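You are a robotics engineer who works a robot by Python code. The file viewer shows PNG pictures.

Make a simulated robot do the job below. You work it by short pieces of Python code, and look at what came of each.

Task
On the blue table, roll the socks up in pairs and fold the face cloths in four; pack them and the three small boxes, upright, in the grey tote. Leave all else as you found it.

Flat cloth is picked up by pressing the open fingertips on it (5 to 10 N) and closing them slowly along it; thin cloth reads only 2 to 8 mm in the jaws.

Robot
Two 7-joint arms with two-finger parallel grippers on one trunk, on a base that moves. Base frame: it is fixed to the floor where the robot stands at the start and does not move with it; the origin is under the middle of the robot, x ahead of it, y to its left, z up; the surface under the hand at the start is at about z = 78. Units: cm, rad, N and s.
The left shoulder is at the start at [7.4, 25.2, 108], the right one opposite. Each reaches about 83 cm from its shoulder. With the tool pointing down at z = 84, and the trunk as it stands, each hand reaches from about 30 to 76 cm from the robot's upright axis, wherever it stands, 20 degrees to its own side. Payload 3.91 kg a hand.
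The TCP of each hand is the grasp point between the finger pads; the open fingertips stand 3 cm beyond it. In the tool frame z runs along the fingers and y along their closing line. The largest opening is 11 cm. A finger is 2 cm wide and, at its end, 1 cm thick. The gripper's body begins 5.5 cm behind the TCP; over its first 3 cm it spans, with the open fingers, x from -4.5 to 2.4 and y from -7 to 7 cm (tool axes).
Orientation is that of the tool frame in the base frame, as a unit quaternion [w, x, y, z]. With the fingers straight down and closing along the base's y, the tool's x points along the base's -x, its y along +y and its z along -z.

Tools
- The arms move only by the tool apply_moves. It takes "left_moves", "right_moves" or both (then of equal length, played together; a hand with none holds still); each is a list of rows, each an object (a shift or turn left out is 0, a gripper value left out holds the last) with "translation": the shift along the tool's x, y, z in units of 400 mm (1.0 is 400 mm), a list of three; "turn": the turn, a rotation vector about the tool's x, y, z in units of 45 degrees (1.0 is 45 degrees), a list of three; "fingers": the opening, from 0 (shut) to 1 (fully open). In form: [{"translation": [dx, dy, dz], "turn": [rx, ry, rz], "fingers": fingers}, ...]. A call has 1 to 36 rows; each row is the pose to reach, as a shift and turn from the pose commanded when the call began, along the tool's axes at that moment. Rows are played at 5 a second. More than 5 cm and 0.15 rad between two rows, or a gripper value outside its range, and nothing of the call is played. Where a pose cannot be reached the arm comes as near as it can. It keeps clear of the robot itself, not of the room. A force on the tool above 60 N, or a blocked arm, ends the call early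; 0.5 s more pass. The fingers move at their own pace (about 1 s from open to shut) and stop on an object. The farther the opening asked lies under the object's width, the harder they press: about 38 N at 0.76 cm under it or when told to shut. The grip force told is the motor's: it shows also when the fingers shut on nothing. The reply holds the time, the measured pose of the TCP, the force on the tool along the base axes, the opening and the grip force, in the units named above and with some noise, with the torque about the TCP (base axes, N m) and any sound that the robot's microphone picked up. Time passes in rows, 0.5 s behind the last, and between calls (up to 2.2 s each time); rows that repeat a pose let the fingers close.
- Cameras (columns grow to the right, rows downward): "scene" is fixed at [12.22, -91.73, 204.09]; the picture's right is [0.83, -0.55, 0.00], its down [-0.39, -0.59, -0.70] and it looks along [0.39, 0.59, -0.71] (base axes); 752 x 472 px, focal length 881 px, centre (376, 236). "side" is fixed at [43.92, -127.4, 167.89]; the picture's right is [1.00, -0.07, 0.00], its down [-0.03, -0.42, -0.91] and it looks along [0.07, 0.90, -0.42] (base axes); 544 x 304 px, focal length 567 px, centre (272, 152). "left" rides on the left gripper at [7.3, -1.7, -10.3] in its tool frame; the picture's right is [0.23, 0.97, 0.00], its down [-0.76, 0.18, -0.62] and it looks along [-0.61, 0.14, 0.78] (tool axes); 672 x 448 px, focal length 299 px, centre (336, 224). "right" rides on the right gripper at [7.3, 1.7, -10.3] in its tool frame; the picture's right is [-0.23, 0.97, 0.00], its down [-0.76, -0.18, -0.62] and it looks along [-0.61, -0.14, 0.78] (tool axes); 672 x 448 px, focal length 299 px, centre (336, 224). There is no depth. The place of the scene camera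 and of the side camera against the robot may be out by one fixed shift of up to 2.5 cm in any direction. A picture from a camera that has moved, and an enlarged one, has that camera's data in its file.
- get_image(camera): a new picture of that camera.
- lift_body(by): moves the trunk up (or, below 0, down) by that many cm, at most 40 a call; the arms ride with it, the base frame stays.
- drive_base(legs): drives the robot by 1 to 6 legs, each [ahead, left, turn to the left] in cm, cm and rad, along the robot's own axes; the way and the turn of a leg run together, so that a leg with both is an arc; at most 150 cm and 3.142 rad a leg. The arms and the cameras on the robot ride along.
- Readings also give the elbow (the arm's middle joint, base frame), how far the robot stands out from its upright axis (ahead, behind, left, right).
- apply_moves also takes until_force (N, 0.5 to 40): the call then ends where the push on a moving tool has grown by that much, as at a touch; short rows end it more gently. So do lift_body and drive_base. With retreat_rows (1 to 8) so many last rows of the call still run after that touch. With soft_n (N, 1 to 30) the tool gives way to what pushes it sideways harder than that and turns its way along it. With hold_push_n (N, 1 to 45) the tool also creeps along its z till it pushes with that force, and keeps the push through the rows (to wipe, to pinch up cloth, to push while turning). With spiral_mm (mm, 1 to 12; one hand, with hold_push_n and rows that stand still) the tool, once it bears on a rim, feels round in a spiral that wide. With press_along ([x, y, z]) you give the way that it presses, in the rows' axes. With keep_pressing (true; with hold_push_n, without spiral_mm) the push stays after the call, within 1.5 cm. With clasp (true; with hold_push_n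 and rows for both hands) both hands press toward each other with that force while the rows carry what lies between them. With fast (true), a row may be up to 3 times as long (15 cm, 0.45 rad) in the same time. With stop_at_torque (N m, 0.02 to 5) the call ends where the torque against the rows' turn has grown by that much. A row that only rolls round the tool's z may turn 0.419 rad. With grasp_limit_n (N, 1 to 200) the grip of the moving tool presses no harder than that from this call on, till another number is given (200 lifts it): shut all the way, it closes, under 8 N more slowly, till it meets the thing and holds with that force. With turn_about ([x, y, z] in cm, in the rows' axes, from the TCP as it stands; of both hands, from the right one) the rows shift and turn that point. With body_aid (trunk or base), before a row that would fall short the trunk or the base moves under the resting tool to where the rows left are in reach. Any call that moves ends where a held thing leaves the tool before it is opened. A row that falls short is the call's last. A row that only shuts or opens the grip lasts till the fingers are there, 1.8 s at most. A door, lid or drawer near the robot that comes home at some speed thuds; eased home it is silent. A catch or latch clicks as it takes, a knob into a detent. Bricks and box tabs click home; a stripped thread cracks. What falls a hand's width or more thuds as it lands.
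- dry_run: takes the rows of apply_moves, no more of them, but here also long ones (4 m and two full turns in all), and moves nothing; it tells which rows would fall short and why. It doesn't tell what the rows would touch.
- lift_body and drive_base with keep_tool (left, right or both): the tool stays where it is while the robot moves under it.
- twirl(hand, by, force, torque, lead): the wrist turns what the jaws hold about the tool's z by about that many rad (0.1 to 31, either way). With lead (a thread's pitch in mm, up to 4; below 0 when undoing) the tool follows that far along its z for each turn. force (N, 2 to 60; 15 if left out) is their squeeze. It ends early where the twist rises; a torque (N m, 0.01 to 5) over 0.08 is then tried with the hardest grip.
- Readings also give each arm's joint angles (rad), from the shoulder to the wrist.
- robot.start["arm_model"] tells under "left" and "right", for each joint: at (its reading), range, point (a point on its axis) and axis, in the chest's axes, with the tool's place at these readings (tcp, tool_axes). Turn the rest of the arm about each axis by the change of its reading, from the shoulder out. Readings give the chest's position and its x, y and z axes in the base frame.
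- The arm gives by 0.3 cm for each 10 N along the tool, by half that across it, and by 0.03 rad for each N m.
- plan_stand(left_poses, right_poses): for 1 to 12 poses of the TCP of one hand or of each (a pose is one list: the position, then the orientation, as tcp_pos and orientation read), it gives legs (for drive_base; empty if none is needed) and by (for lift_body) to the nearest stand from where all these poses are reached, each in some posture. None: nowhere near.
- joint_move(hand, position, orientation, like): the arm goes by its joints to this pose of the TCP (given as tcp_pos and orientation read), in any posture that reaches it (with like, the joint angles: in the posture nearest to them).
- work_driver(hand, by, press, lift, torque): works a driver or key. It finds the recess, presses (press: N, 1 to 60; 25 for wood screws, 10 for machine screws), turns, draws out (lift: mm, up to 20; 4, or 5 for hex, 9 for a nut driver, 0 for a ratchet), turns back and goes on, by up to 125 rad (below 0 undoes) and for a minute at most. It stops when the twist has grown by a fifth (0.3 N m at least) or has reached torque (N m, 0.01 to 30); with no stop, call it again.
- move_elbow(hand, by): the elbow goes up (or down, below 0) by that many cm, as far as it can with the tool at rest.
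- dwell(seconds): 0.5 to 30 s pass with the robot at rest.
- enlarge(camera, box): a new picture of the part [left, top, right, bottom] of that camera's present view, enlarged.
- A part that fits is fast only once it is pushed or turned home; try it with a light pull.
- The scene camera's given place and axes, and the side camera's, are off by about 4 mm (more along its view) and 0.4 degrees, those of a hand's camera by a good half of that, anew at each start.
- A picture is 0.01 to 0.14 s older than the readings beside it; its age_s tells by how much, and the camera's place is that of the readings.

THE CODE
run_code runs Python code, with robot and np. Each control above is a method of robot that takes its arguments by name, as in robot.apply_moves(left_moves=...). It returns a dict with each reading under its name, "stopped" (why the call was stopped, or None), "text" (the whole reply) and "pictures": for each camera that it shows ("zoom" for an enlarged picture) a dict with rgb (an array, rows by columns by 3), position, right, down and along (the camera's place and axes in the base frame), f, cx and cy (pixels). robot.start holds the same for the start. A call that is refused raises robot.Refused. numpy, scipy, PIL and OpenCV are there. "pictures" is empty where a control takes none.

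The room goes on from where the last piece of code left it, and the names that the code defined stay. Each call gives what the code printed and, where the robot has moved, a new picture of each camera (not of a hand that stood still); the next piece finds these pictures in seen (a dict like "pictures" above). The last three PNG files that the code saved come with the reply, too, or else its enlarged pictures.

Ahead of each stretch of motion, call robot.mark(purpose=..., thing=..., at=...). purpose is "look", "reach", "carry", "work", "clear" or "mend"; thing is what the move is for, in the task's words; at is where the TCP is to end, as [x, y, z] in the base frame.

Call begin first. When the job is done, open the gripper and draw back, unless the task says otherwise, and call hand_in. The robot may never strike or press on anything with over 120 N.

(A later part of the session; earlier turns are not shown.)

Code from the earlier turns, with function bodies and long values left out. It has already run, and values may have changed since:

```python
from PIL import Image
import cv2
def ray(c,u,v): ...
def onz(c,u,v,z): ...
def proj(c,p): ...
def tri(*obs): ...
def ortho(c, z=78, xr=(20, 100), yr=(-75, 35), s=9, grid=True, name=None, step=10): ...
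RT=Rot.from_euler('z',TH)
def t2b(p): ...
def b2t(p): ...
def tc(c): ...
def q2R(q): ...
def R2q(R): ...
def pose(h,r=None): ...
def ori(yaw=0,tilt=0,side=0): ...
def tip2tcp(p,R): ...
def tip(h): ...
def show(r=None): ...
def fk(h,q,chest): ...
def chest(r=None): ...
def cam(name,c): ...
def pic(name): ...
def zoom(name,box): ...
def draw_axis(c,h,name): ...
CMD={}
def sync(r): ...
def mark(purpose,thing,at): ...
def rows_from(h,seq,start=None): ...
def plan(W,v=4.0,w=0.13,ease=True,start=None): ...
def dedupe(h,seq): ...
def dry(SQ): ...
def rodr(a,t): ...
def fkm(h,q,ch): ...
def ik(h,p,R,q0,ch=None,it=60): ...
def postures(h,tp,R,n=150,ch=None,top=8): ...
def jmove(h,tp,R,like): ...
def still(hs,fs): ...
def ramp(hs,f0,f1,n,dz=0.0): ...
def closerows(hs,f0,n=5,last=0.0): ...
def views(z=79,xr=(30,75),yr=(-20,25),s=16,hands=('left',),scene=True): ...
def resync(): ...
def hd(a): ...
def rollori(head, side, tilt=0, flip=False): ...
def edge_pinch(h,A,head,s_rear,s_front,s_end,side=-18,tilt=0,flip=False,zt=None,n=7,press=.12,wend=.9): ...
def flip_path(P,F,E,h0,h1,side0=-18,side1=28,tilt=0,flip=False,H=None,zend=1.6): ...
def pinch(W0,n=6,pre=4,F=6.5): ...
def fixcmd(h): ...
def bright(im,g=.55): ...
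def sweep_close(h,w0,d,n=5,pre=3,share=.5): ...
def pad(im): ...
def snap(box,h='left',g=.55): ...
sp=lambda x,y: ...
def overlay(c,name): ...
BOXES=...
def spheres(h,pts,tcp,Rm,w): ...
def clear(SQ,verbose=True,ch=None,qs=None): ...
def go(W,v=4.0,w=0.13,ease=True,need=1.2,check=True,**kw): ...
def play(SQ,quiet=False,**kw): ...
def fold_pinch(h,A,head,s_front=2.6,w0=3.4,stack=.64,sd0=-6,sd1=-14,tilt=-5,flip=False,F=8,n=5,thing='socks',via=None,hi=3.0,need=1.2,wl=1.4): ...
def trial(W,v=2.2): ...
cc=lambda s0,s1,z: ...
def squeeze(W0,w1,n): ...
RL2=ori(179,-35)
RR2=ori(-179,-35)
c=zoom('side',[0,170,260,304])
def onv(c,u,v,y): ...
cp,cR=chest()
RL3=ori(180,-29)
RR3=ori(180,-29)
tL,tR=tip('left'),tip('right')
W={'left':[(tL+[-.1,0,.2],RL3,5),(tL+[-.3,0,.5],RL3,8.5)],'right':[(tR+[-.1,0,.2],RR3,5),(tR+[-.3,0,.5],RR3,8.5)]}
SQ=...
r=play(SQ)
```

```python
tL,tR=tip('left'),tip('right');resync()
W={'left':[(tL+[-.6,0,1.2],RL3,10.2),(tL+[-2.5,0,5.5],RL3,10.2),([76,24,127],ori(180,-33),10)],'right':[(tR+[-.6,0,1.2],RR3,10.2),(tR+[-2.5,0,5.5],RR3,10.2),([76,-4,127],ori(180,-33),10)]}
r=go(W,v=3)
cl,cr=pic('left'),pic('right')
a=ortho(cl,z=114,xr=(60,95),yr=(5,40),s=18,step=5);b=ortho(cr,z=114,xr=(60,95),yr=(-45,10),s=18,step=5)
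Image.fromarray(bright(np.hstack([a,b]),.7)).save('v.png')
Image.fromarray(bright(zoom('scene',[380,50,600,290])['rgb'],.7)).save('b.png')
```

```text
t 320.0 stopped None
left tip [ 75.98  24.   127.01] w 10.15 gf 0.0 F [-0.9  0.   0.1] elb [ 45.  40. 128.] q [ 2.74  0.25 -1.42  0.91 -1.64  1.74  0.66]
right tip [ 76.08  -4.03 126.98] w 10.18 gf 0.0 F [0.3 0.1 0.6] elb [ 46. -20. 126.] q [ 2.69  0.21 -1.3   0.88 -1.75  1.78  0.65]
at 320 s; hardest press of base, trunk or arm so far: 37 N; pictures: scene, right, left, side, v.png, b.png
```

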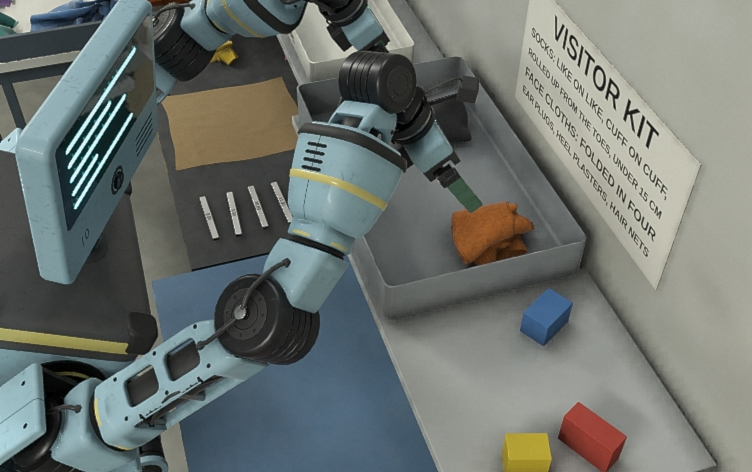

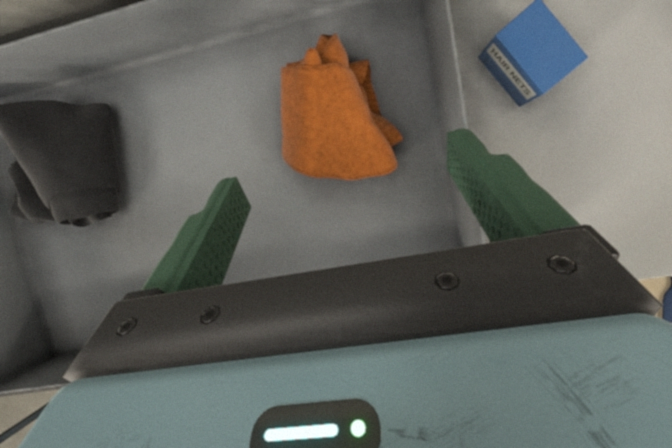

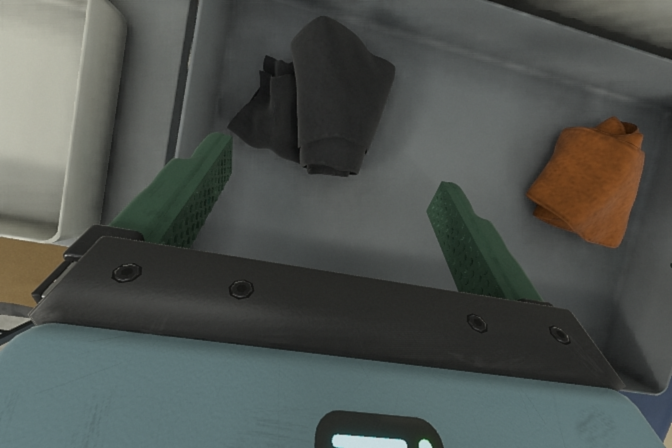

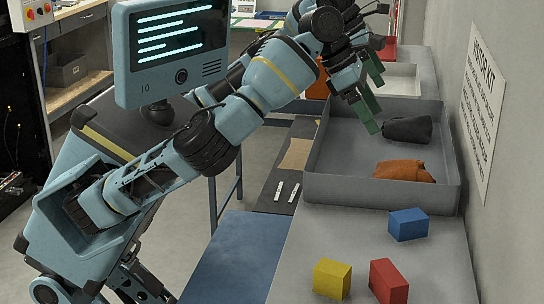

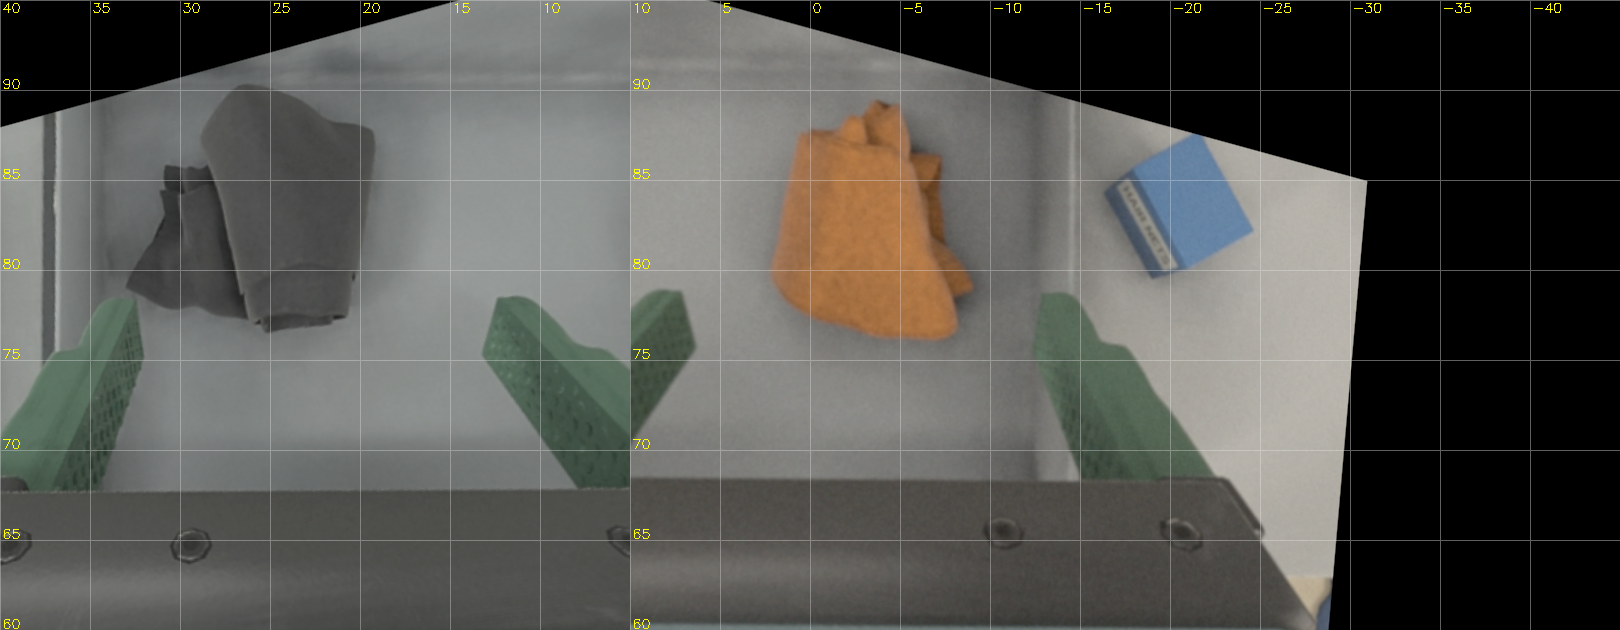

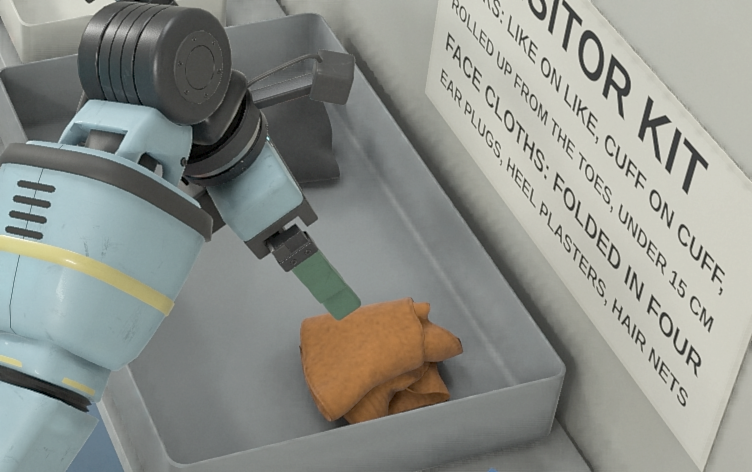

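```python
show()
print(BOXES)
```

```text
t 320.0 stopped None
left tcp [ 74.35  23.98 129.53] tip [ 75.98  24.   127.01] z [ 0.54  0.01 -0.84] y [ 0.01 -1.   -0.  ] w 10.15 gf 0.0 F [-0.9  0.   0.1] elb [ 45.  40. 128.] q [ 2.74  0.25 -1.42  0.91 -1.64  1.74  0.66]
right tcp [ 74.45  -4.02 129.5 ] tip [ 76.08  -4.03 126.98] z [ 0.54 -0.   -0.84] y [-0. -1.  0.] w 10.18 gf 0.0 F [0.3 0.1 0.6] elb [ 46. -20. 126.] q [ 2.69  0.21 -1.3   0.88 -1.75  1.78  0.65]
{'shelf': ([61, -48, 110.0], [94, 140, 112.0]), 'wall': ([93, -200, 0], [120, 200, 300]), 'table': ([31, -130, 70], [94, 120, 78.05]), 'toteF': ([62.2, -13, 112], [63, 35.1, 118.8]), 'toteB': ([90.2, -13, 112], [91.2, 35.1, 118.8]), 'toteR': ([62.2, -13, 112], [91.2, -12.2, 118.8]), 'toteL': ([62.2, 34.2, 112], [91.2, 35.1, 118.8])}
at 320 s; hardest press of base, trunk or arm so far: 37 N; pictures: none, as the robot has not moved
```

```python
from PIL import Image
cs={n:pic(n) for n in ['left','right','scene','side']}
print(cs['left'].keys())
a=np.hstack([cs['left']['rgb'],cs['right']['rgb']])
Image.fromarray(a).save('a.png')
Image.fromarray(cs['scene']['rgb']).resize((1504,944)).save('b.png')
Image.fromarray(cs['side']['rgb']).resize((1088,608)).save('c.png')
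```

```text
dict_keys(['position', 'right', 'down', 'along', 'f', 'cx', 'cy', 'age_s', 'rgb'])
at 320 s; hardest press of base, trunk or arm so far: 37 N; pictures: a.png, b.png, c.png
```

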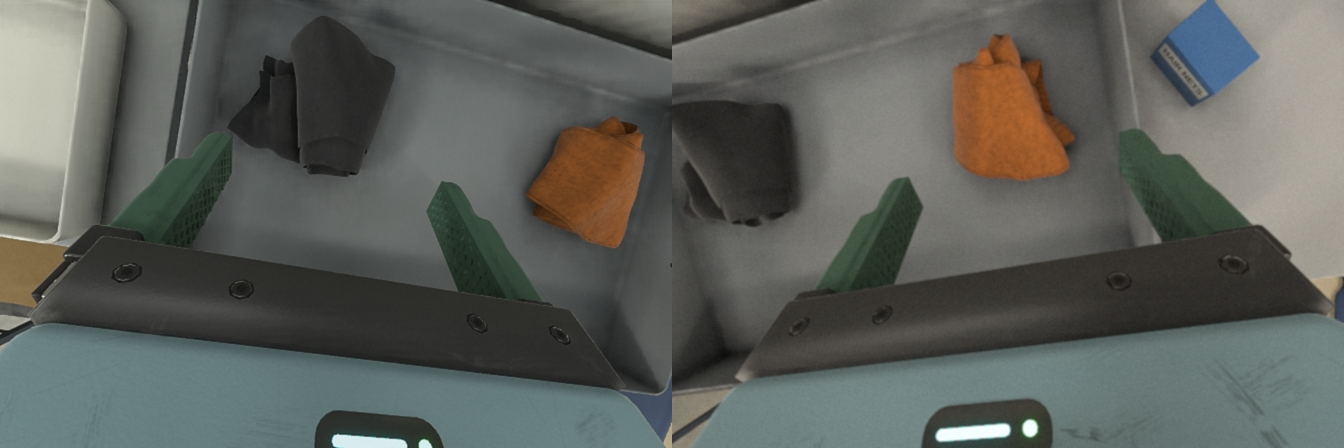

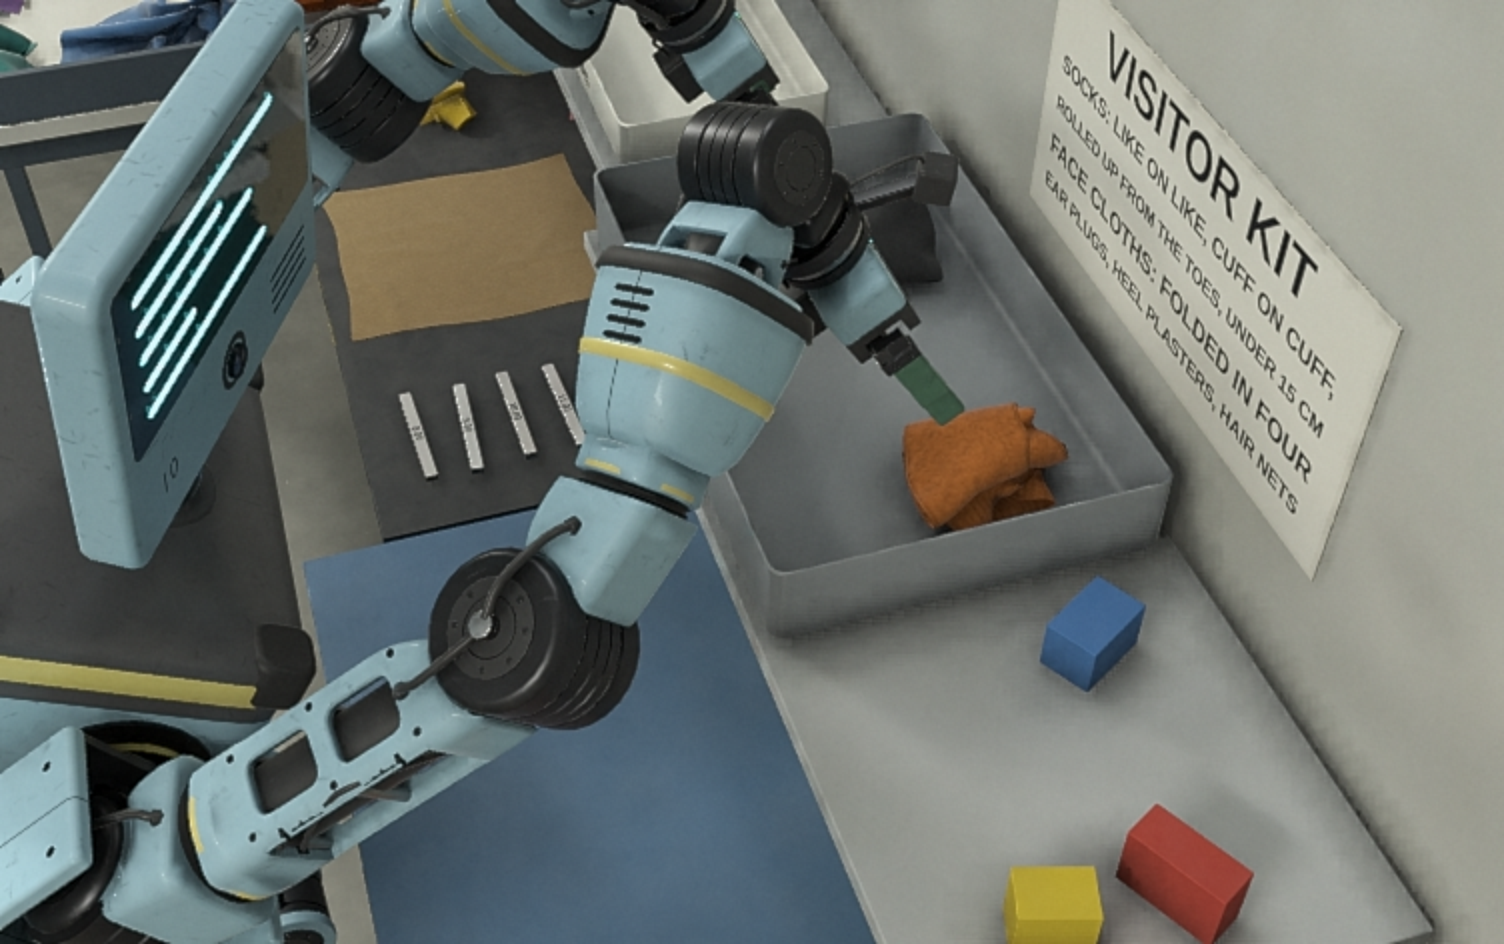

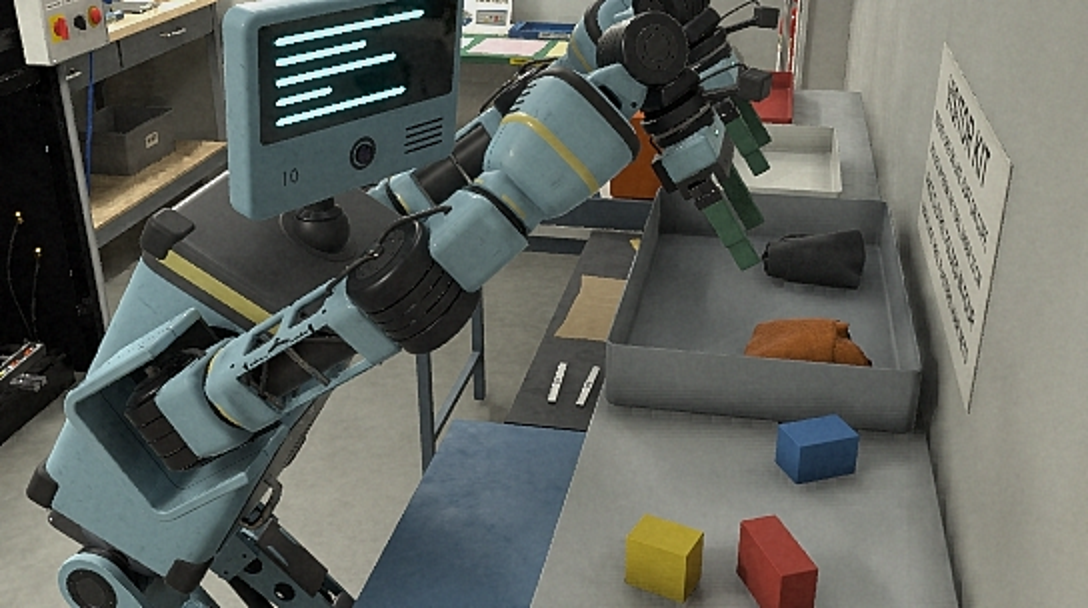

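```python
L=zoom('left',[200,0,420,200]);Rr=zoom('right',[0,70,170,250])
S=zoom('side',[360,95,460,165])
a=bright(L['rgb'],.5);b=bright(Rr['rgb'],.5);c=bright(S['rgb'],.6)
print(a.shape,b.shape,c.shape)
h=600
def rs(x): return cv2.resize(x,(int(x.shape[1]*h/x.shape[0]),h))
Image.fromarray(np.hstack([rs(a),rs(b)])).save('a.png')
Image.fromarray(c).save('c.png')
o=[bright(ortho(cs['left'],z=z,xr=(72,94),yr=(14,38),s=24,step=2),.55) for z in (113,116)]
Image.fromarray(np.hstack(o)).save('b.png')
```

```text
(448, 672, 3) (448, 672, 3) (304, 544, 3)
at 320 s; hardest press of base, trunk or arm so far: 37 N; pictures: a.png, c.png, b.png
```

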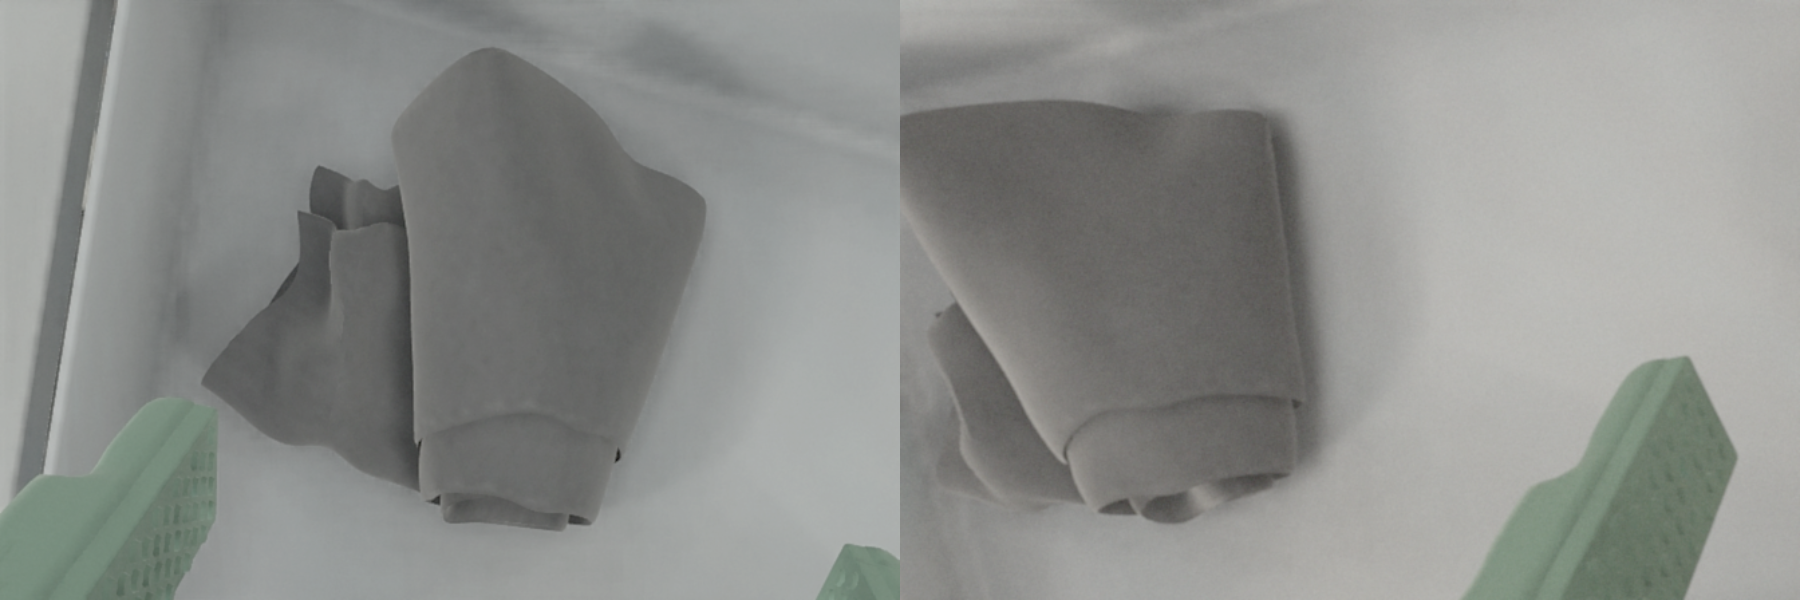

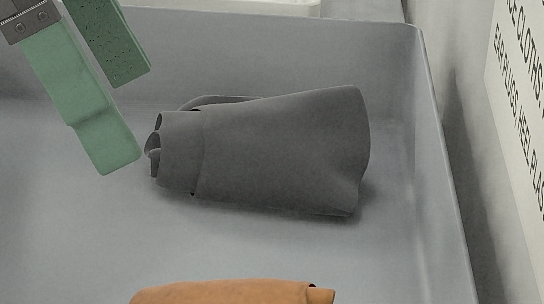

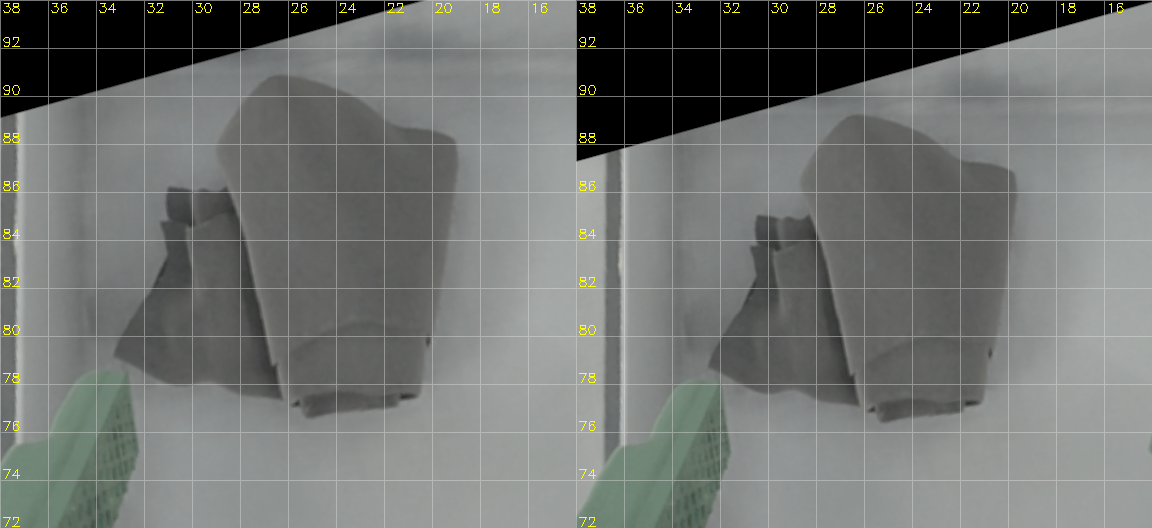

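```python
resync()
R=ori(180,-30)
W={'left':[((82.0,16.6,119.5),R,0.6),((83.6,16.8,114.0),R,0.6)],
   'right':[((66,-6,128),ori(180,-42),7),((56,-8,126),ori(180,-50),4)]}
SQ=plan(W,3.5);print(clear(SQ));dry(SQ)
mark('reach','socks',tip2tcp(np.array((83.6,16.8,114.0)),R))
go(W,v=3.5,until_force=8) if False else go(W,v=3.5)
mark('work','socks',tip2tcp(np.array((83.6,23.6,115.2)),R))
go({'left':[((83.6,19.0,114.0),R,0.6),((83.6,21.5,114.6),R,0.6),((83.6,23.6,115.3),R,0.6)]},v=1.0)
L=pic('left');S=zoom('side',[360,95,460,165]);S2=zoom('scene',[380,50,520,170])
Image.fromarray(np.hstack([bright(L['rgb'],.55),bright(cv2.resize(S2['rgb'],(714,448)),.55)])).save('a.png')
Image.fromarray(bright(S['rgb'],.6)).save('c.png')
```

```text
clearance (2.9, 'left', 8, 'fore', 'toteF', [60.0, 28.0, 126.0]) end q [ 2.53  0.03 -1.49  0.68 -1.7   1.53  0.64]
  clearance (13.0, 'right', 0, 'fore', 'toteR', [54.0, -15.0, 135.0]) end q [ 2.74  0.69 -1.11  2.02 -1.62  1.92  1.27]
2.9
9 rows: every row is in reach
t 322.5 stopped None
left tip [ 83.62  16.76 114.05] w 0.63 gf 0.0 F [-1.   0.1  0. ] elb [ 49.  33. 121.] q [ 2.53  0.04 -1.49  0.69 -1.7   1.52  0.65]
right tip [ 56.    -8.05 125.94] w 3.92 gf 0.1 F [ 0.3 -0.   0.5] elb [ 40. -35. 125.] q [ 2.73  0.69 -1.1   2.02 -1.63  1.93  1.28]
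t 324.8 stopped None
left tip [ 83.67  23.55 115.4 ] w 0.63 gf 0.1 F [-0.8 -0.1  0.1] elb [ 49.  38. 122.] q [ 2.54  0.21 -1.48  0.81 -1.7   1.54  0.6 ]
at 325 s; hardest press of base, trunk or arm so far: 37 N; pictures: scene, right, left, side, a.png, c.png
```

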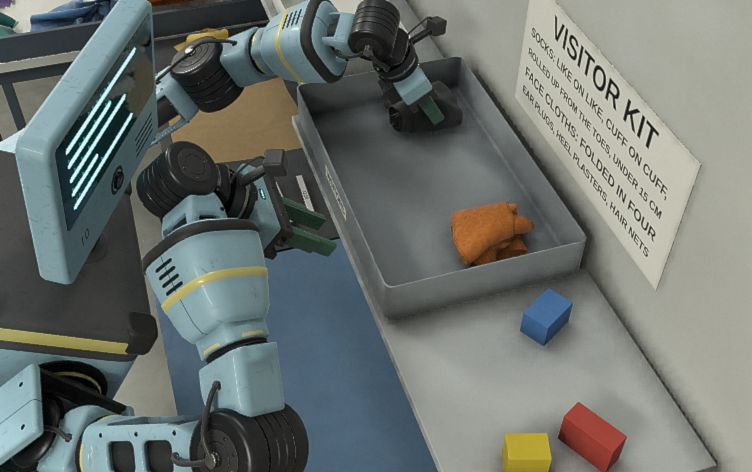

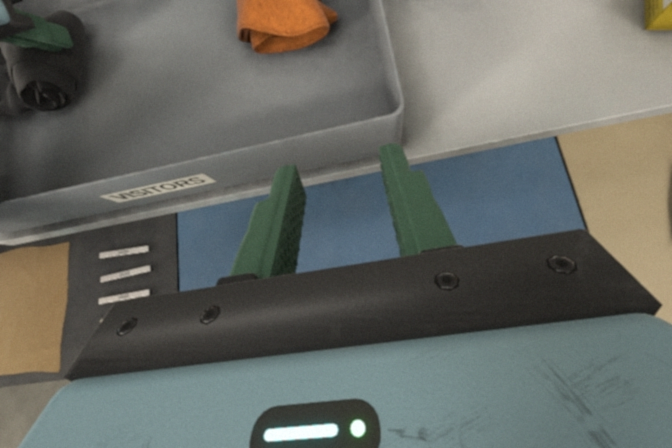

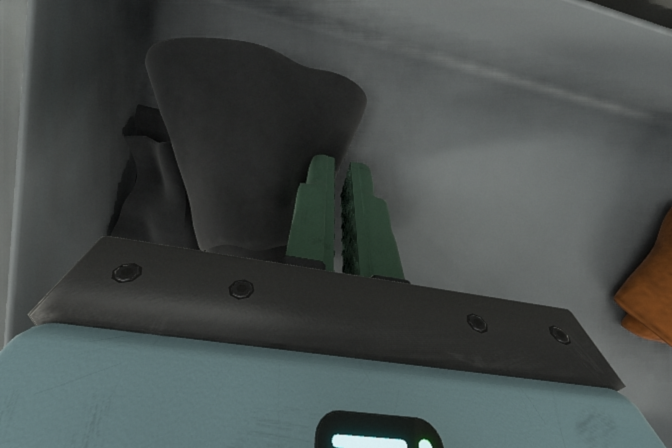

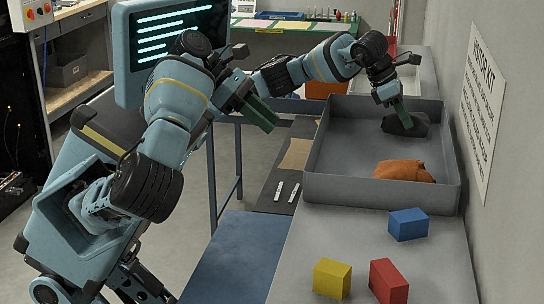

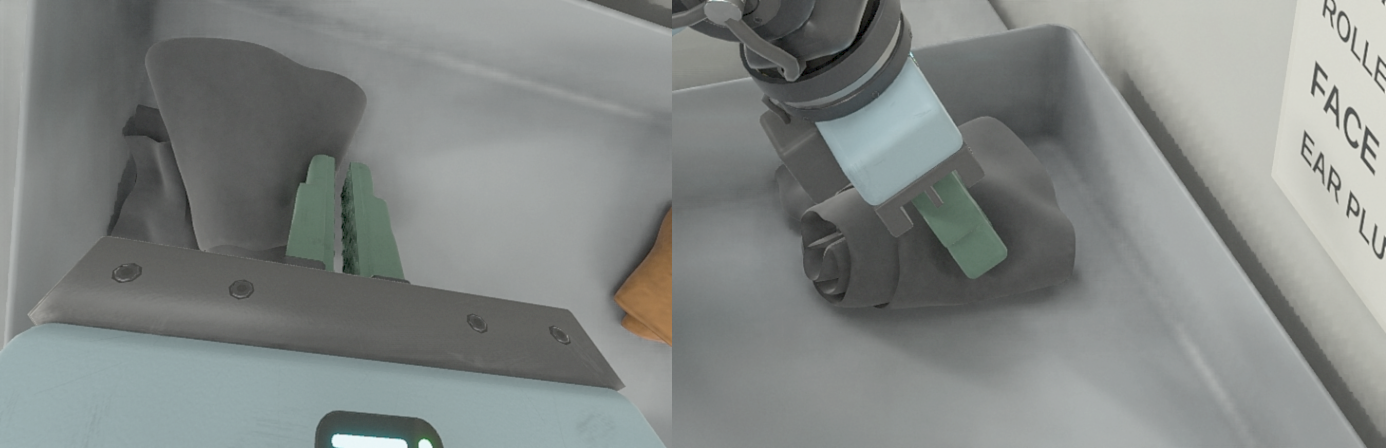

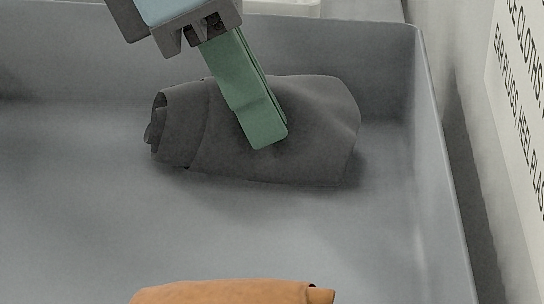

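```python
o=[bright(ortho(L,z=z,xr=(72,94),yr=(16,40),s=24,step=2),.55) for z in (113,116)]
Image.fromarray(np.hstack(o)).save('b.png')
Rr=zoom('right',[0,10,150,130]);Image.fromarray(bright(Rr['rgb'],.5)).save('a.png')
```

```text
at 325 s; hardest press of base, trunk or arm so far: 37 N; pictures: b.png, a.png
```

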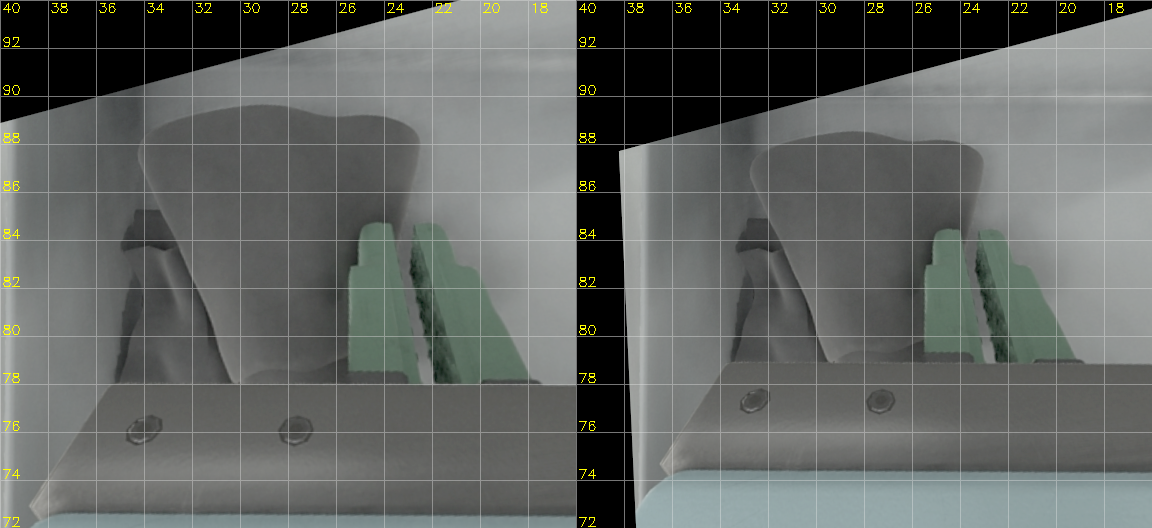

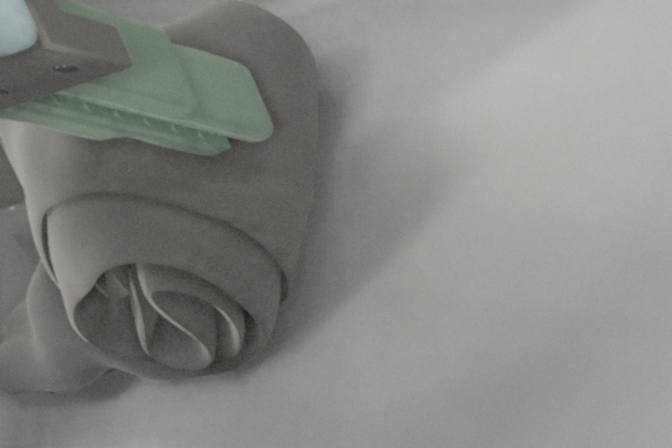

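```python
R=ori(180,-30)
mark('work','socks',tip2tcp(np.array((83.8,26.6,115.3)),R))
go({'left':[((83.8,26.6,115.3),R,0.6)]},v=1.0)
mark('clear','socks',tip2tcp(np.array((77,23,124)),ori(180,-35)))
go({'left':[((83.2,23.6,116.3),R,0.6),((81,22.5,120.5),R,1.2),((76,23,124.5),ori(180,-35),3)]},v=2.6)
L=pic('left')
o=[bright(ortho(L,z=z,xr=(72,94),yr=(16,40),s=24,step=2),.55) for z in (113,116)]
Image.fromarray(np.hstack(o)).save('b.png')
S2=zoom('scene',[380,50,520,170]);Rr=zoom('right',[0,10,150,130])
Image.fromarray(np.hstack([bright(Rr['rgb'],.55),bright(cv2.resize(S2['rgb'],(714,448)),.55)])).save('a.png')
```

```text
t 326.4 stopped None
left tip [ 83.89  26.51 115.28] w 0.63 gf 0.0 F [-0.9 -0.1  0.1] elb [ 48.  40. 121.] q [ 2.53  0.26 -1.48  0.82 -1.69  1.55  0.56]
t 329.0 stopped None
left tip [ 75.98  23.03 124.49] w 3.04 gf 0.0 F [-0.8 -0.   0. ] elb [ 45.  42. 126.] q [ 2.7   0.32 -1.42  1.08 -1.66  1.68  0.77]
at 329 s; hardest press of base, trunk or arm so far: 37 N; pictures: scene, left, side, b.png, a.png
```

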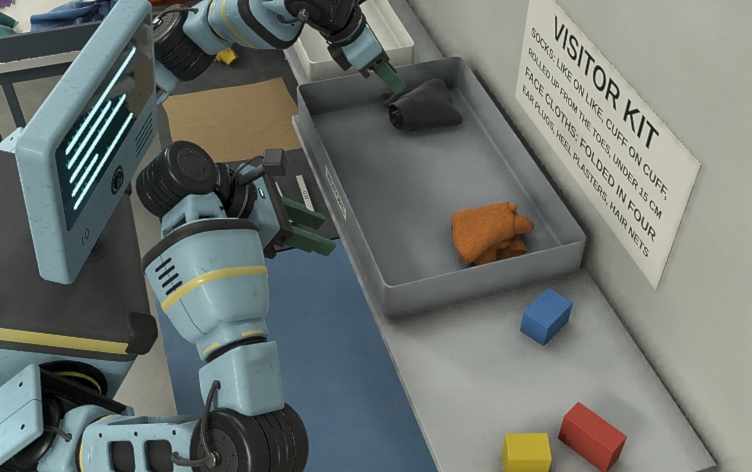

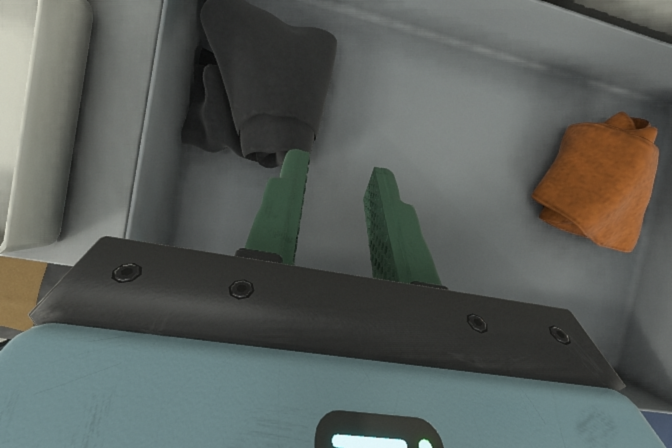

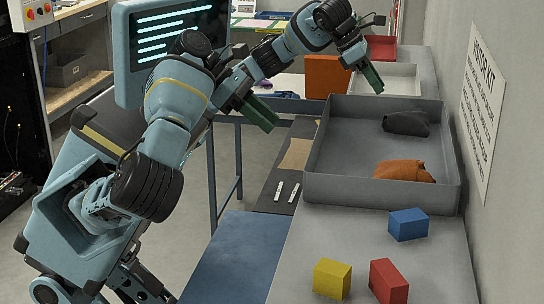

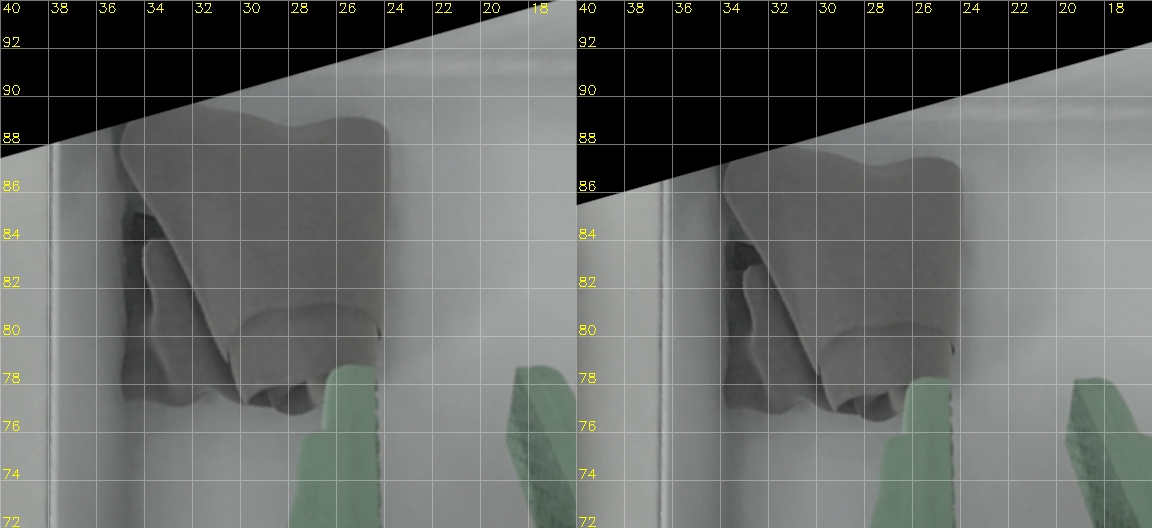

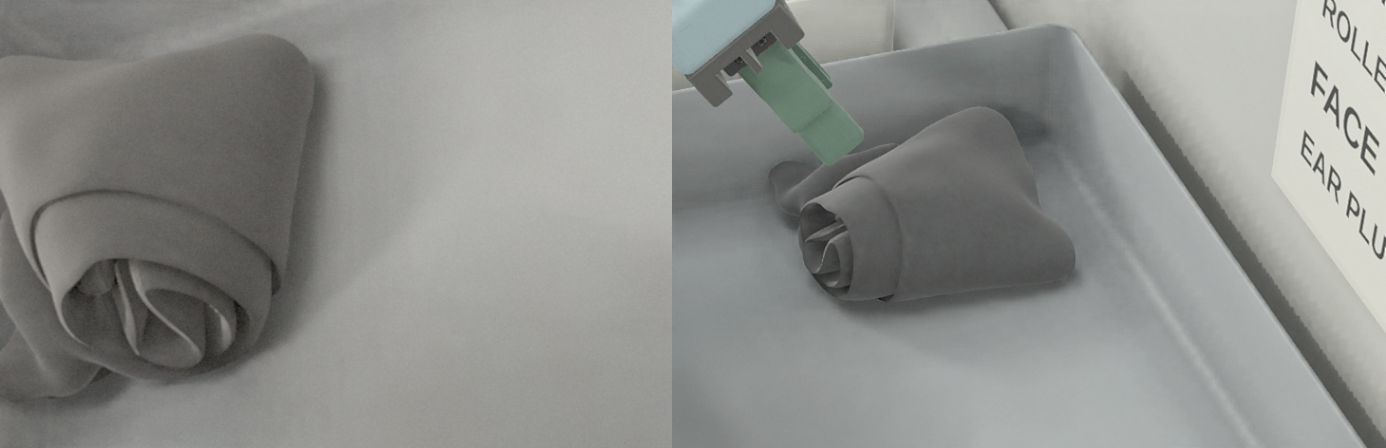

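```python
Lz=zoom('left',[165,0,355,180]);S3=zoom('scene',[375,70,475,140]);Sd=zoom('side',[372,100,442,145]);Rz=zoom('right',[0,15,110,120])
def gridpx(im,step=50):
    im=im.copy()
    for x in range(0,im.shape[1],step):
        cv2.line(im,(x,0),(x,6),(255,255,0),1);cv2.putText(im,str(x),(x+1,16),0,.35,(255,255,0),1)
    for y in range(0,im.shape[0],step):
        cv2.line(im,(0,y),(6,y),(255,255,0),1);cv2.putText(im,str(y),(8,y+4),0,.35,(255,255,0),1)
    return im
Image.fromarray(np.hstack([gridpx(bright(Lz['rgb'],.5)),gridpx(bright(Rz['rgb'],.5))])).save('a.png')
Image.fromarray(gridpx(bright(S3['rgb'],.5))).save('b.png')
Image.fromarray(gridpx(bright(Sd['rgb'],.5))).save('c.png')
```

```text
at 329 s; hardest press of base, trunk or arm so far: 37 N; pictures: a.png, b.png, c.png
```

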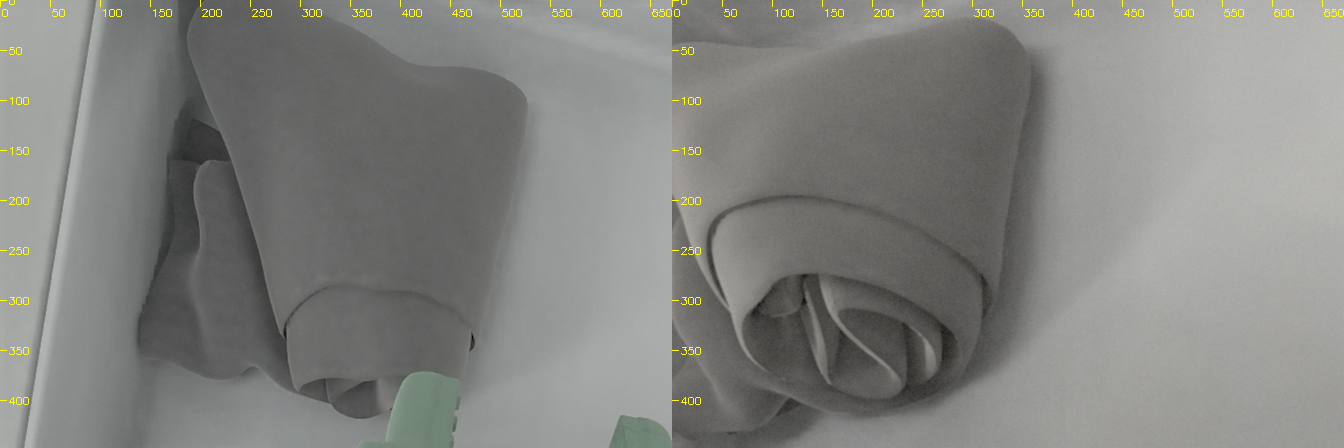

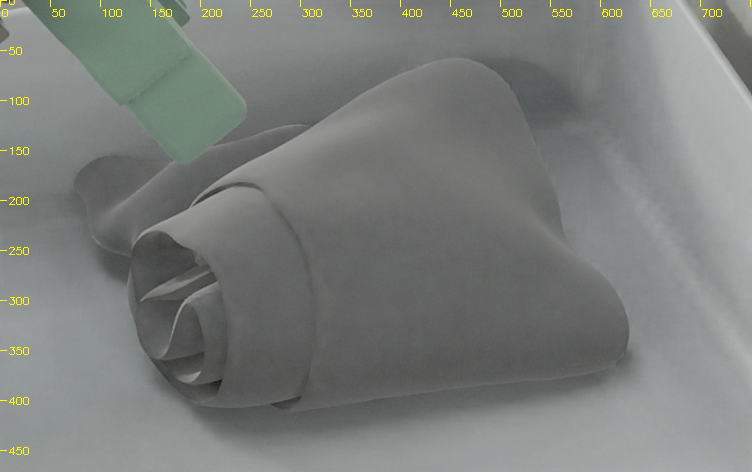

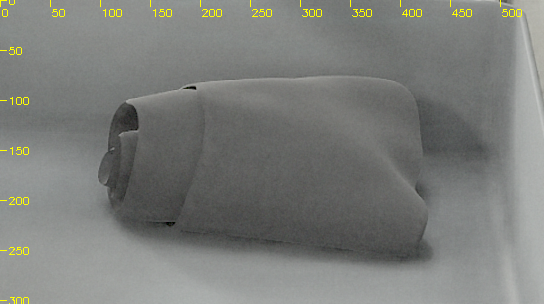

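```python
A=tri((Lz,524,92),(Rz,350,48),(S3,624,350),(Sd,420,242));print('far right',A)
print(tri((Lz,524,92),(Rz,350,48)))
B=tri((Lz,140,352),(S3,74,188));print('cuff',B)
print(np.linalg.norm(A[0]-B[0]))
print('ref', tri((Lz,472,345),(Rz,315,312),(S3,290,405),(Sd,170,224)))
print('near', tri((Lz,360,417),(Rz,195,396),(S3,155,358),(Sd,102,182)))
for z in (112.5,113,114): print(z,onz(Lz,140,352,z),onz(Lz,524,92,z))
```

```text
far right (array([ 87.93,  23.73, 113.16]), array([0.75, 0.35, 0.43, 0.49]))
(array([ 88.9 ,  24.03, 112.7 ]), array([0.08, 0.08]))
cuff (array([ 77.28,  35.34, 111.98]), array([0.27, 0.27]))
15.798955661688533
ref (array([ 79.18,  24.21, 113.01]), array([0.8 , 0.15, 0.24, 0.6 ]))
near (array([ 76.51,  27.29, 113.24]), array([0.32, 0.64, 0.5 , 0.5 ]))
112.5 [ 77.47610551  35.06407268 112.5       ] [ 89.08297851  23.98472779 112.5       ]
113 [ 77.41716953  34.87833108 113.        ] [ 88.80957703  24.00370432 113.        ]
114 [ 77.29929758  34.5068479  114.        ] [ 88.26277408  24.04165738 114.        ]
at 329 s; hardest press of base, trunk or arm so far: 37 N; pictures: none, as the robot has not moved
```

```python
R=ori(180,-21);resync()
p0=np.array((74.0,29.9,113.6))
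W={'left':[((73.6,29.0,119),R,4.0),(p0,R,4.0)]}
SQ=plan({'left':W['left']+[((81.3,29.9,113),R,4.0)]},3);print(clear(SQ));dry(SQ)
mark('reach','socks',tip2tcp(p0,R))
go(W,v=2.6,need=-0.5,until_force=6) if False else None
```

```text
clearance (1.9, 'left', 8, 'body', 'toteL', [74.0, 32.0, 119.0]) end q [ 2.52  0.32 -1.47  0.84 -1.62  1.67  0.52]
1.9
9 rows: every row is in reach
at 329 s; hardest press of base, trunk or arm so far: 37 N; pictures: scene, side
```

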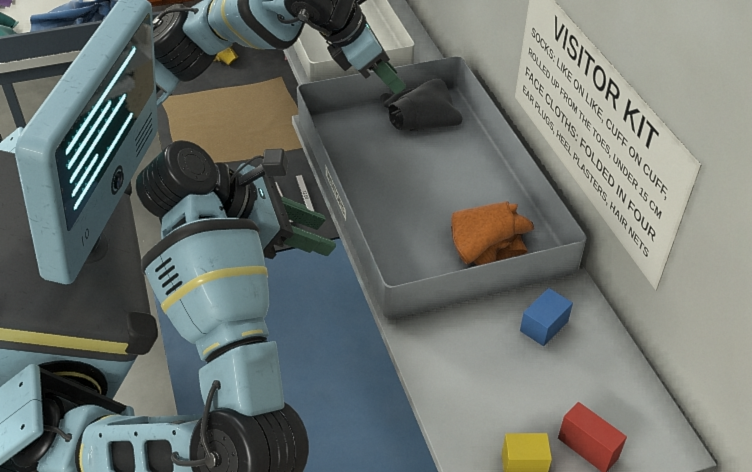

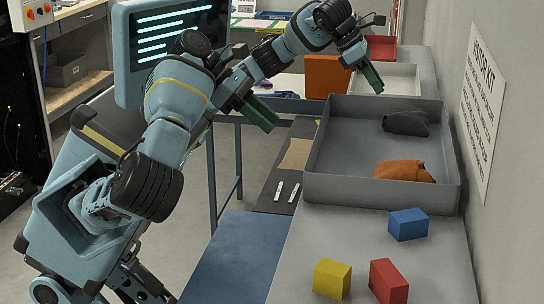

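```python
mark('reach','socks',tip2tcp(np.array((74.3,29.9,112.8)),R))
go({'left':[((73.6,28.8,119.5),R,4.0),((74.2,29.9,114.6),R,4.0)]},v=2.6)
r=go({'left':[((74.3,29.9,111.9),R,4.0)]},v=0.3,ease=False,need=-1,until_force=3)
print(r['text'][:300]); resync(); print(tip('left'))
```

```text
t 330.7 stopped None
left tip [ 74.32  29.95 114.6 ] w 4.03 gf 0.0 F [-0.7  0.1  0.2] elb [ 46.  48. 121.] q [ 2.57  0.51 -1.46  1.25 -1.55  1.74  0.75]
["stopped in row 9 (left hand): the force on the tool changed by as much as was asked; the commanded pose now lies on the row's line, as far along as the tool got"]
t 333.1 stopped stopped in row 9 (left hand): the force on the tool changed by as much as was asked; the commanded pose now lies on the row's line, as far along as the tool got
left tip [ 74.4   29.95 112.59] w 4.03 gf 0.0 F [-0.3  0.1  1.1] elb [ 46.  49. 120.] q [ 2.54  0.54 -1.46  1.31 -1.57  1.71  0.78]
t: 333.1
left_tcp_pos: [78.69, 8.86, 115.38]
left_orientation: [0.026, 0.973, -0.136, 0.184]
left_wrist_force: [-0.3, 0.2, 1.1]
left_wrist_torque: [-0.03, -0.08, 0.0]
left_grip_width: 4.03
left_grip_force: 0.0
left_joint angles: [2.539, 0.539, -1.461, 1.311, -1.566, 1.712, 0.775]
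left_elbow: [57.51,
[ 74.40019974  29.9471633  112.58724236]
at 333 s; hardest press of base, trunk or arm so far: 37 N; pictures: scene, left, side
```

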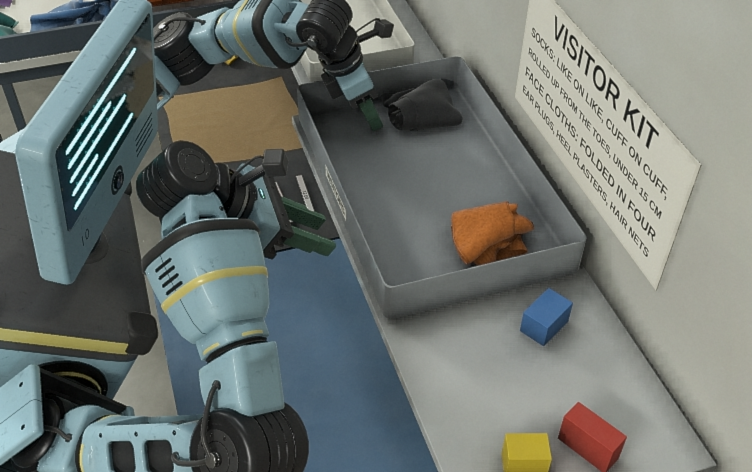

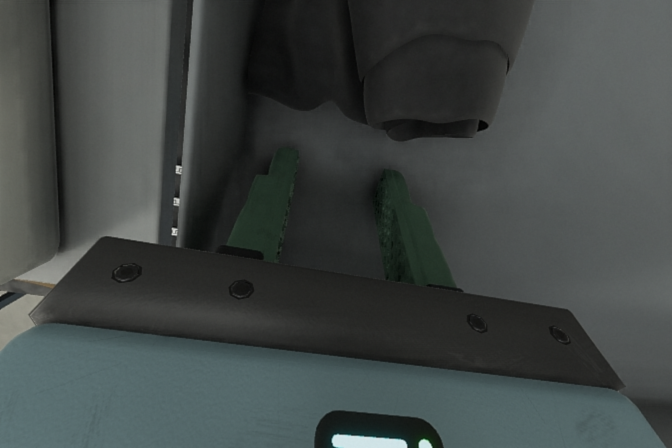

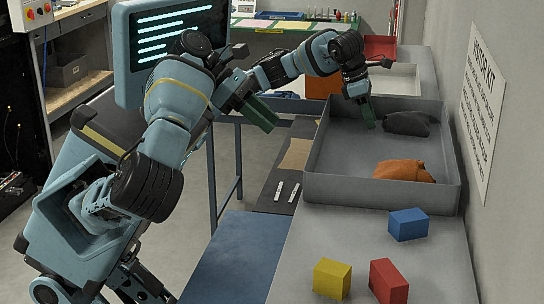

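```python
ZF=112.25
mark('work','socks',tip2tcp(np.array((81.2,30.0,112.8)),R))
r=go({'left':[((75.2,30.0,112.78),R,4.8),((81.2,30.0,112.8),R,4.8)]},v=0.8,need=-1,until_force=6)
L=pic('left');S3=zoom('scene',[365,60,485,150])
Image.fromarray(np.hstack([bright(L['rgb'],.5),bright(cv2.resize(S3['rgb'],(714,448)),.5)])).save('a.png')
```

```text
t 336.4 stopped None
left tip [ 81.23  29.97 112.76] w 4.83 gf 0.1 F [-1.   0.   0.1] elb [ 48.  43. 121.] q [ 2.52  0.33 -1.48  0.85 -1.61  1.67  0.52]
at 336 s; hardest press of base, trunk or arm so far: 37 N; pictures: scene, left, side, a.png
```

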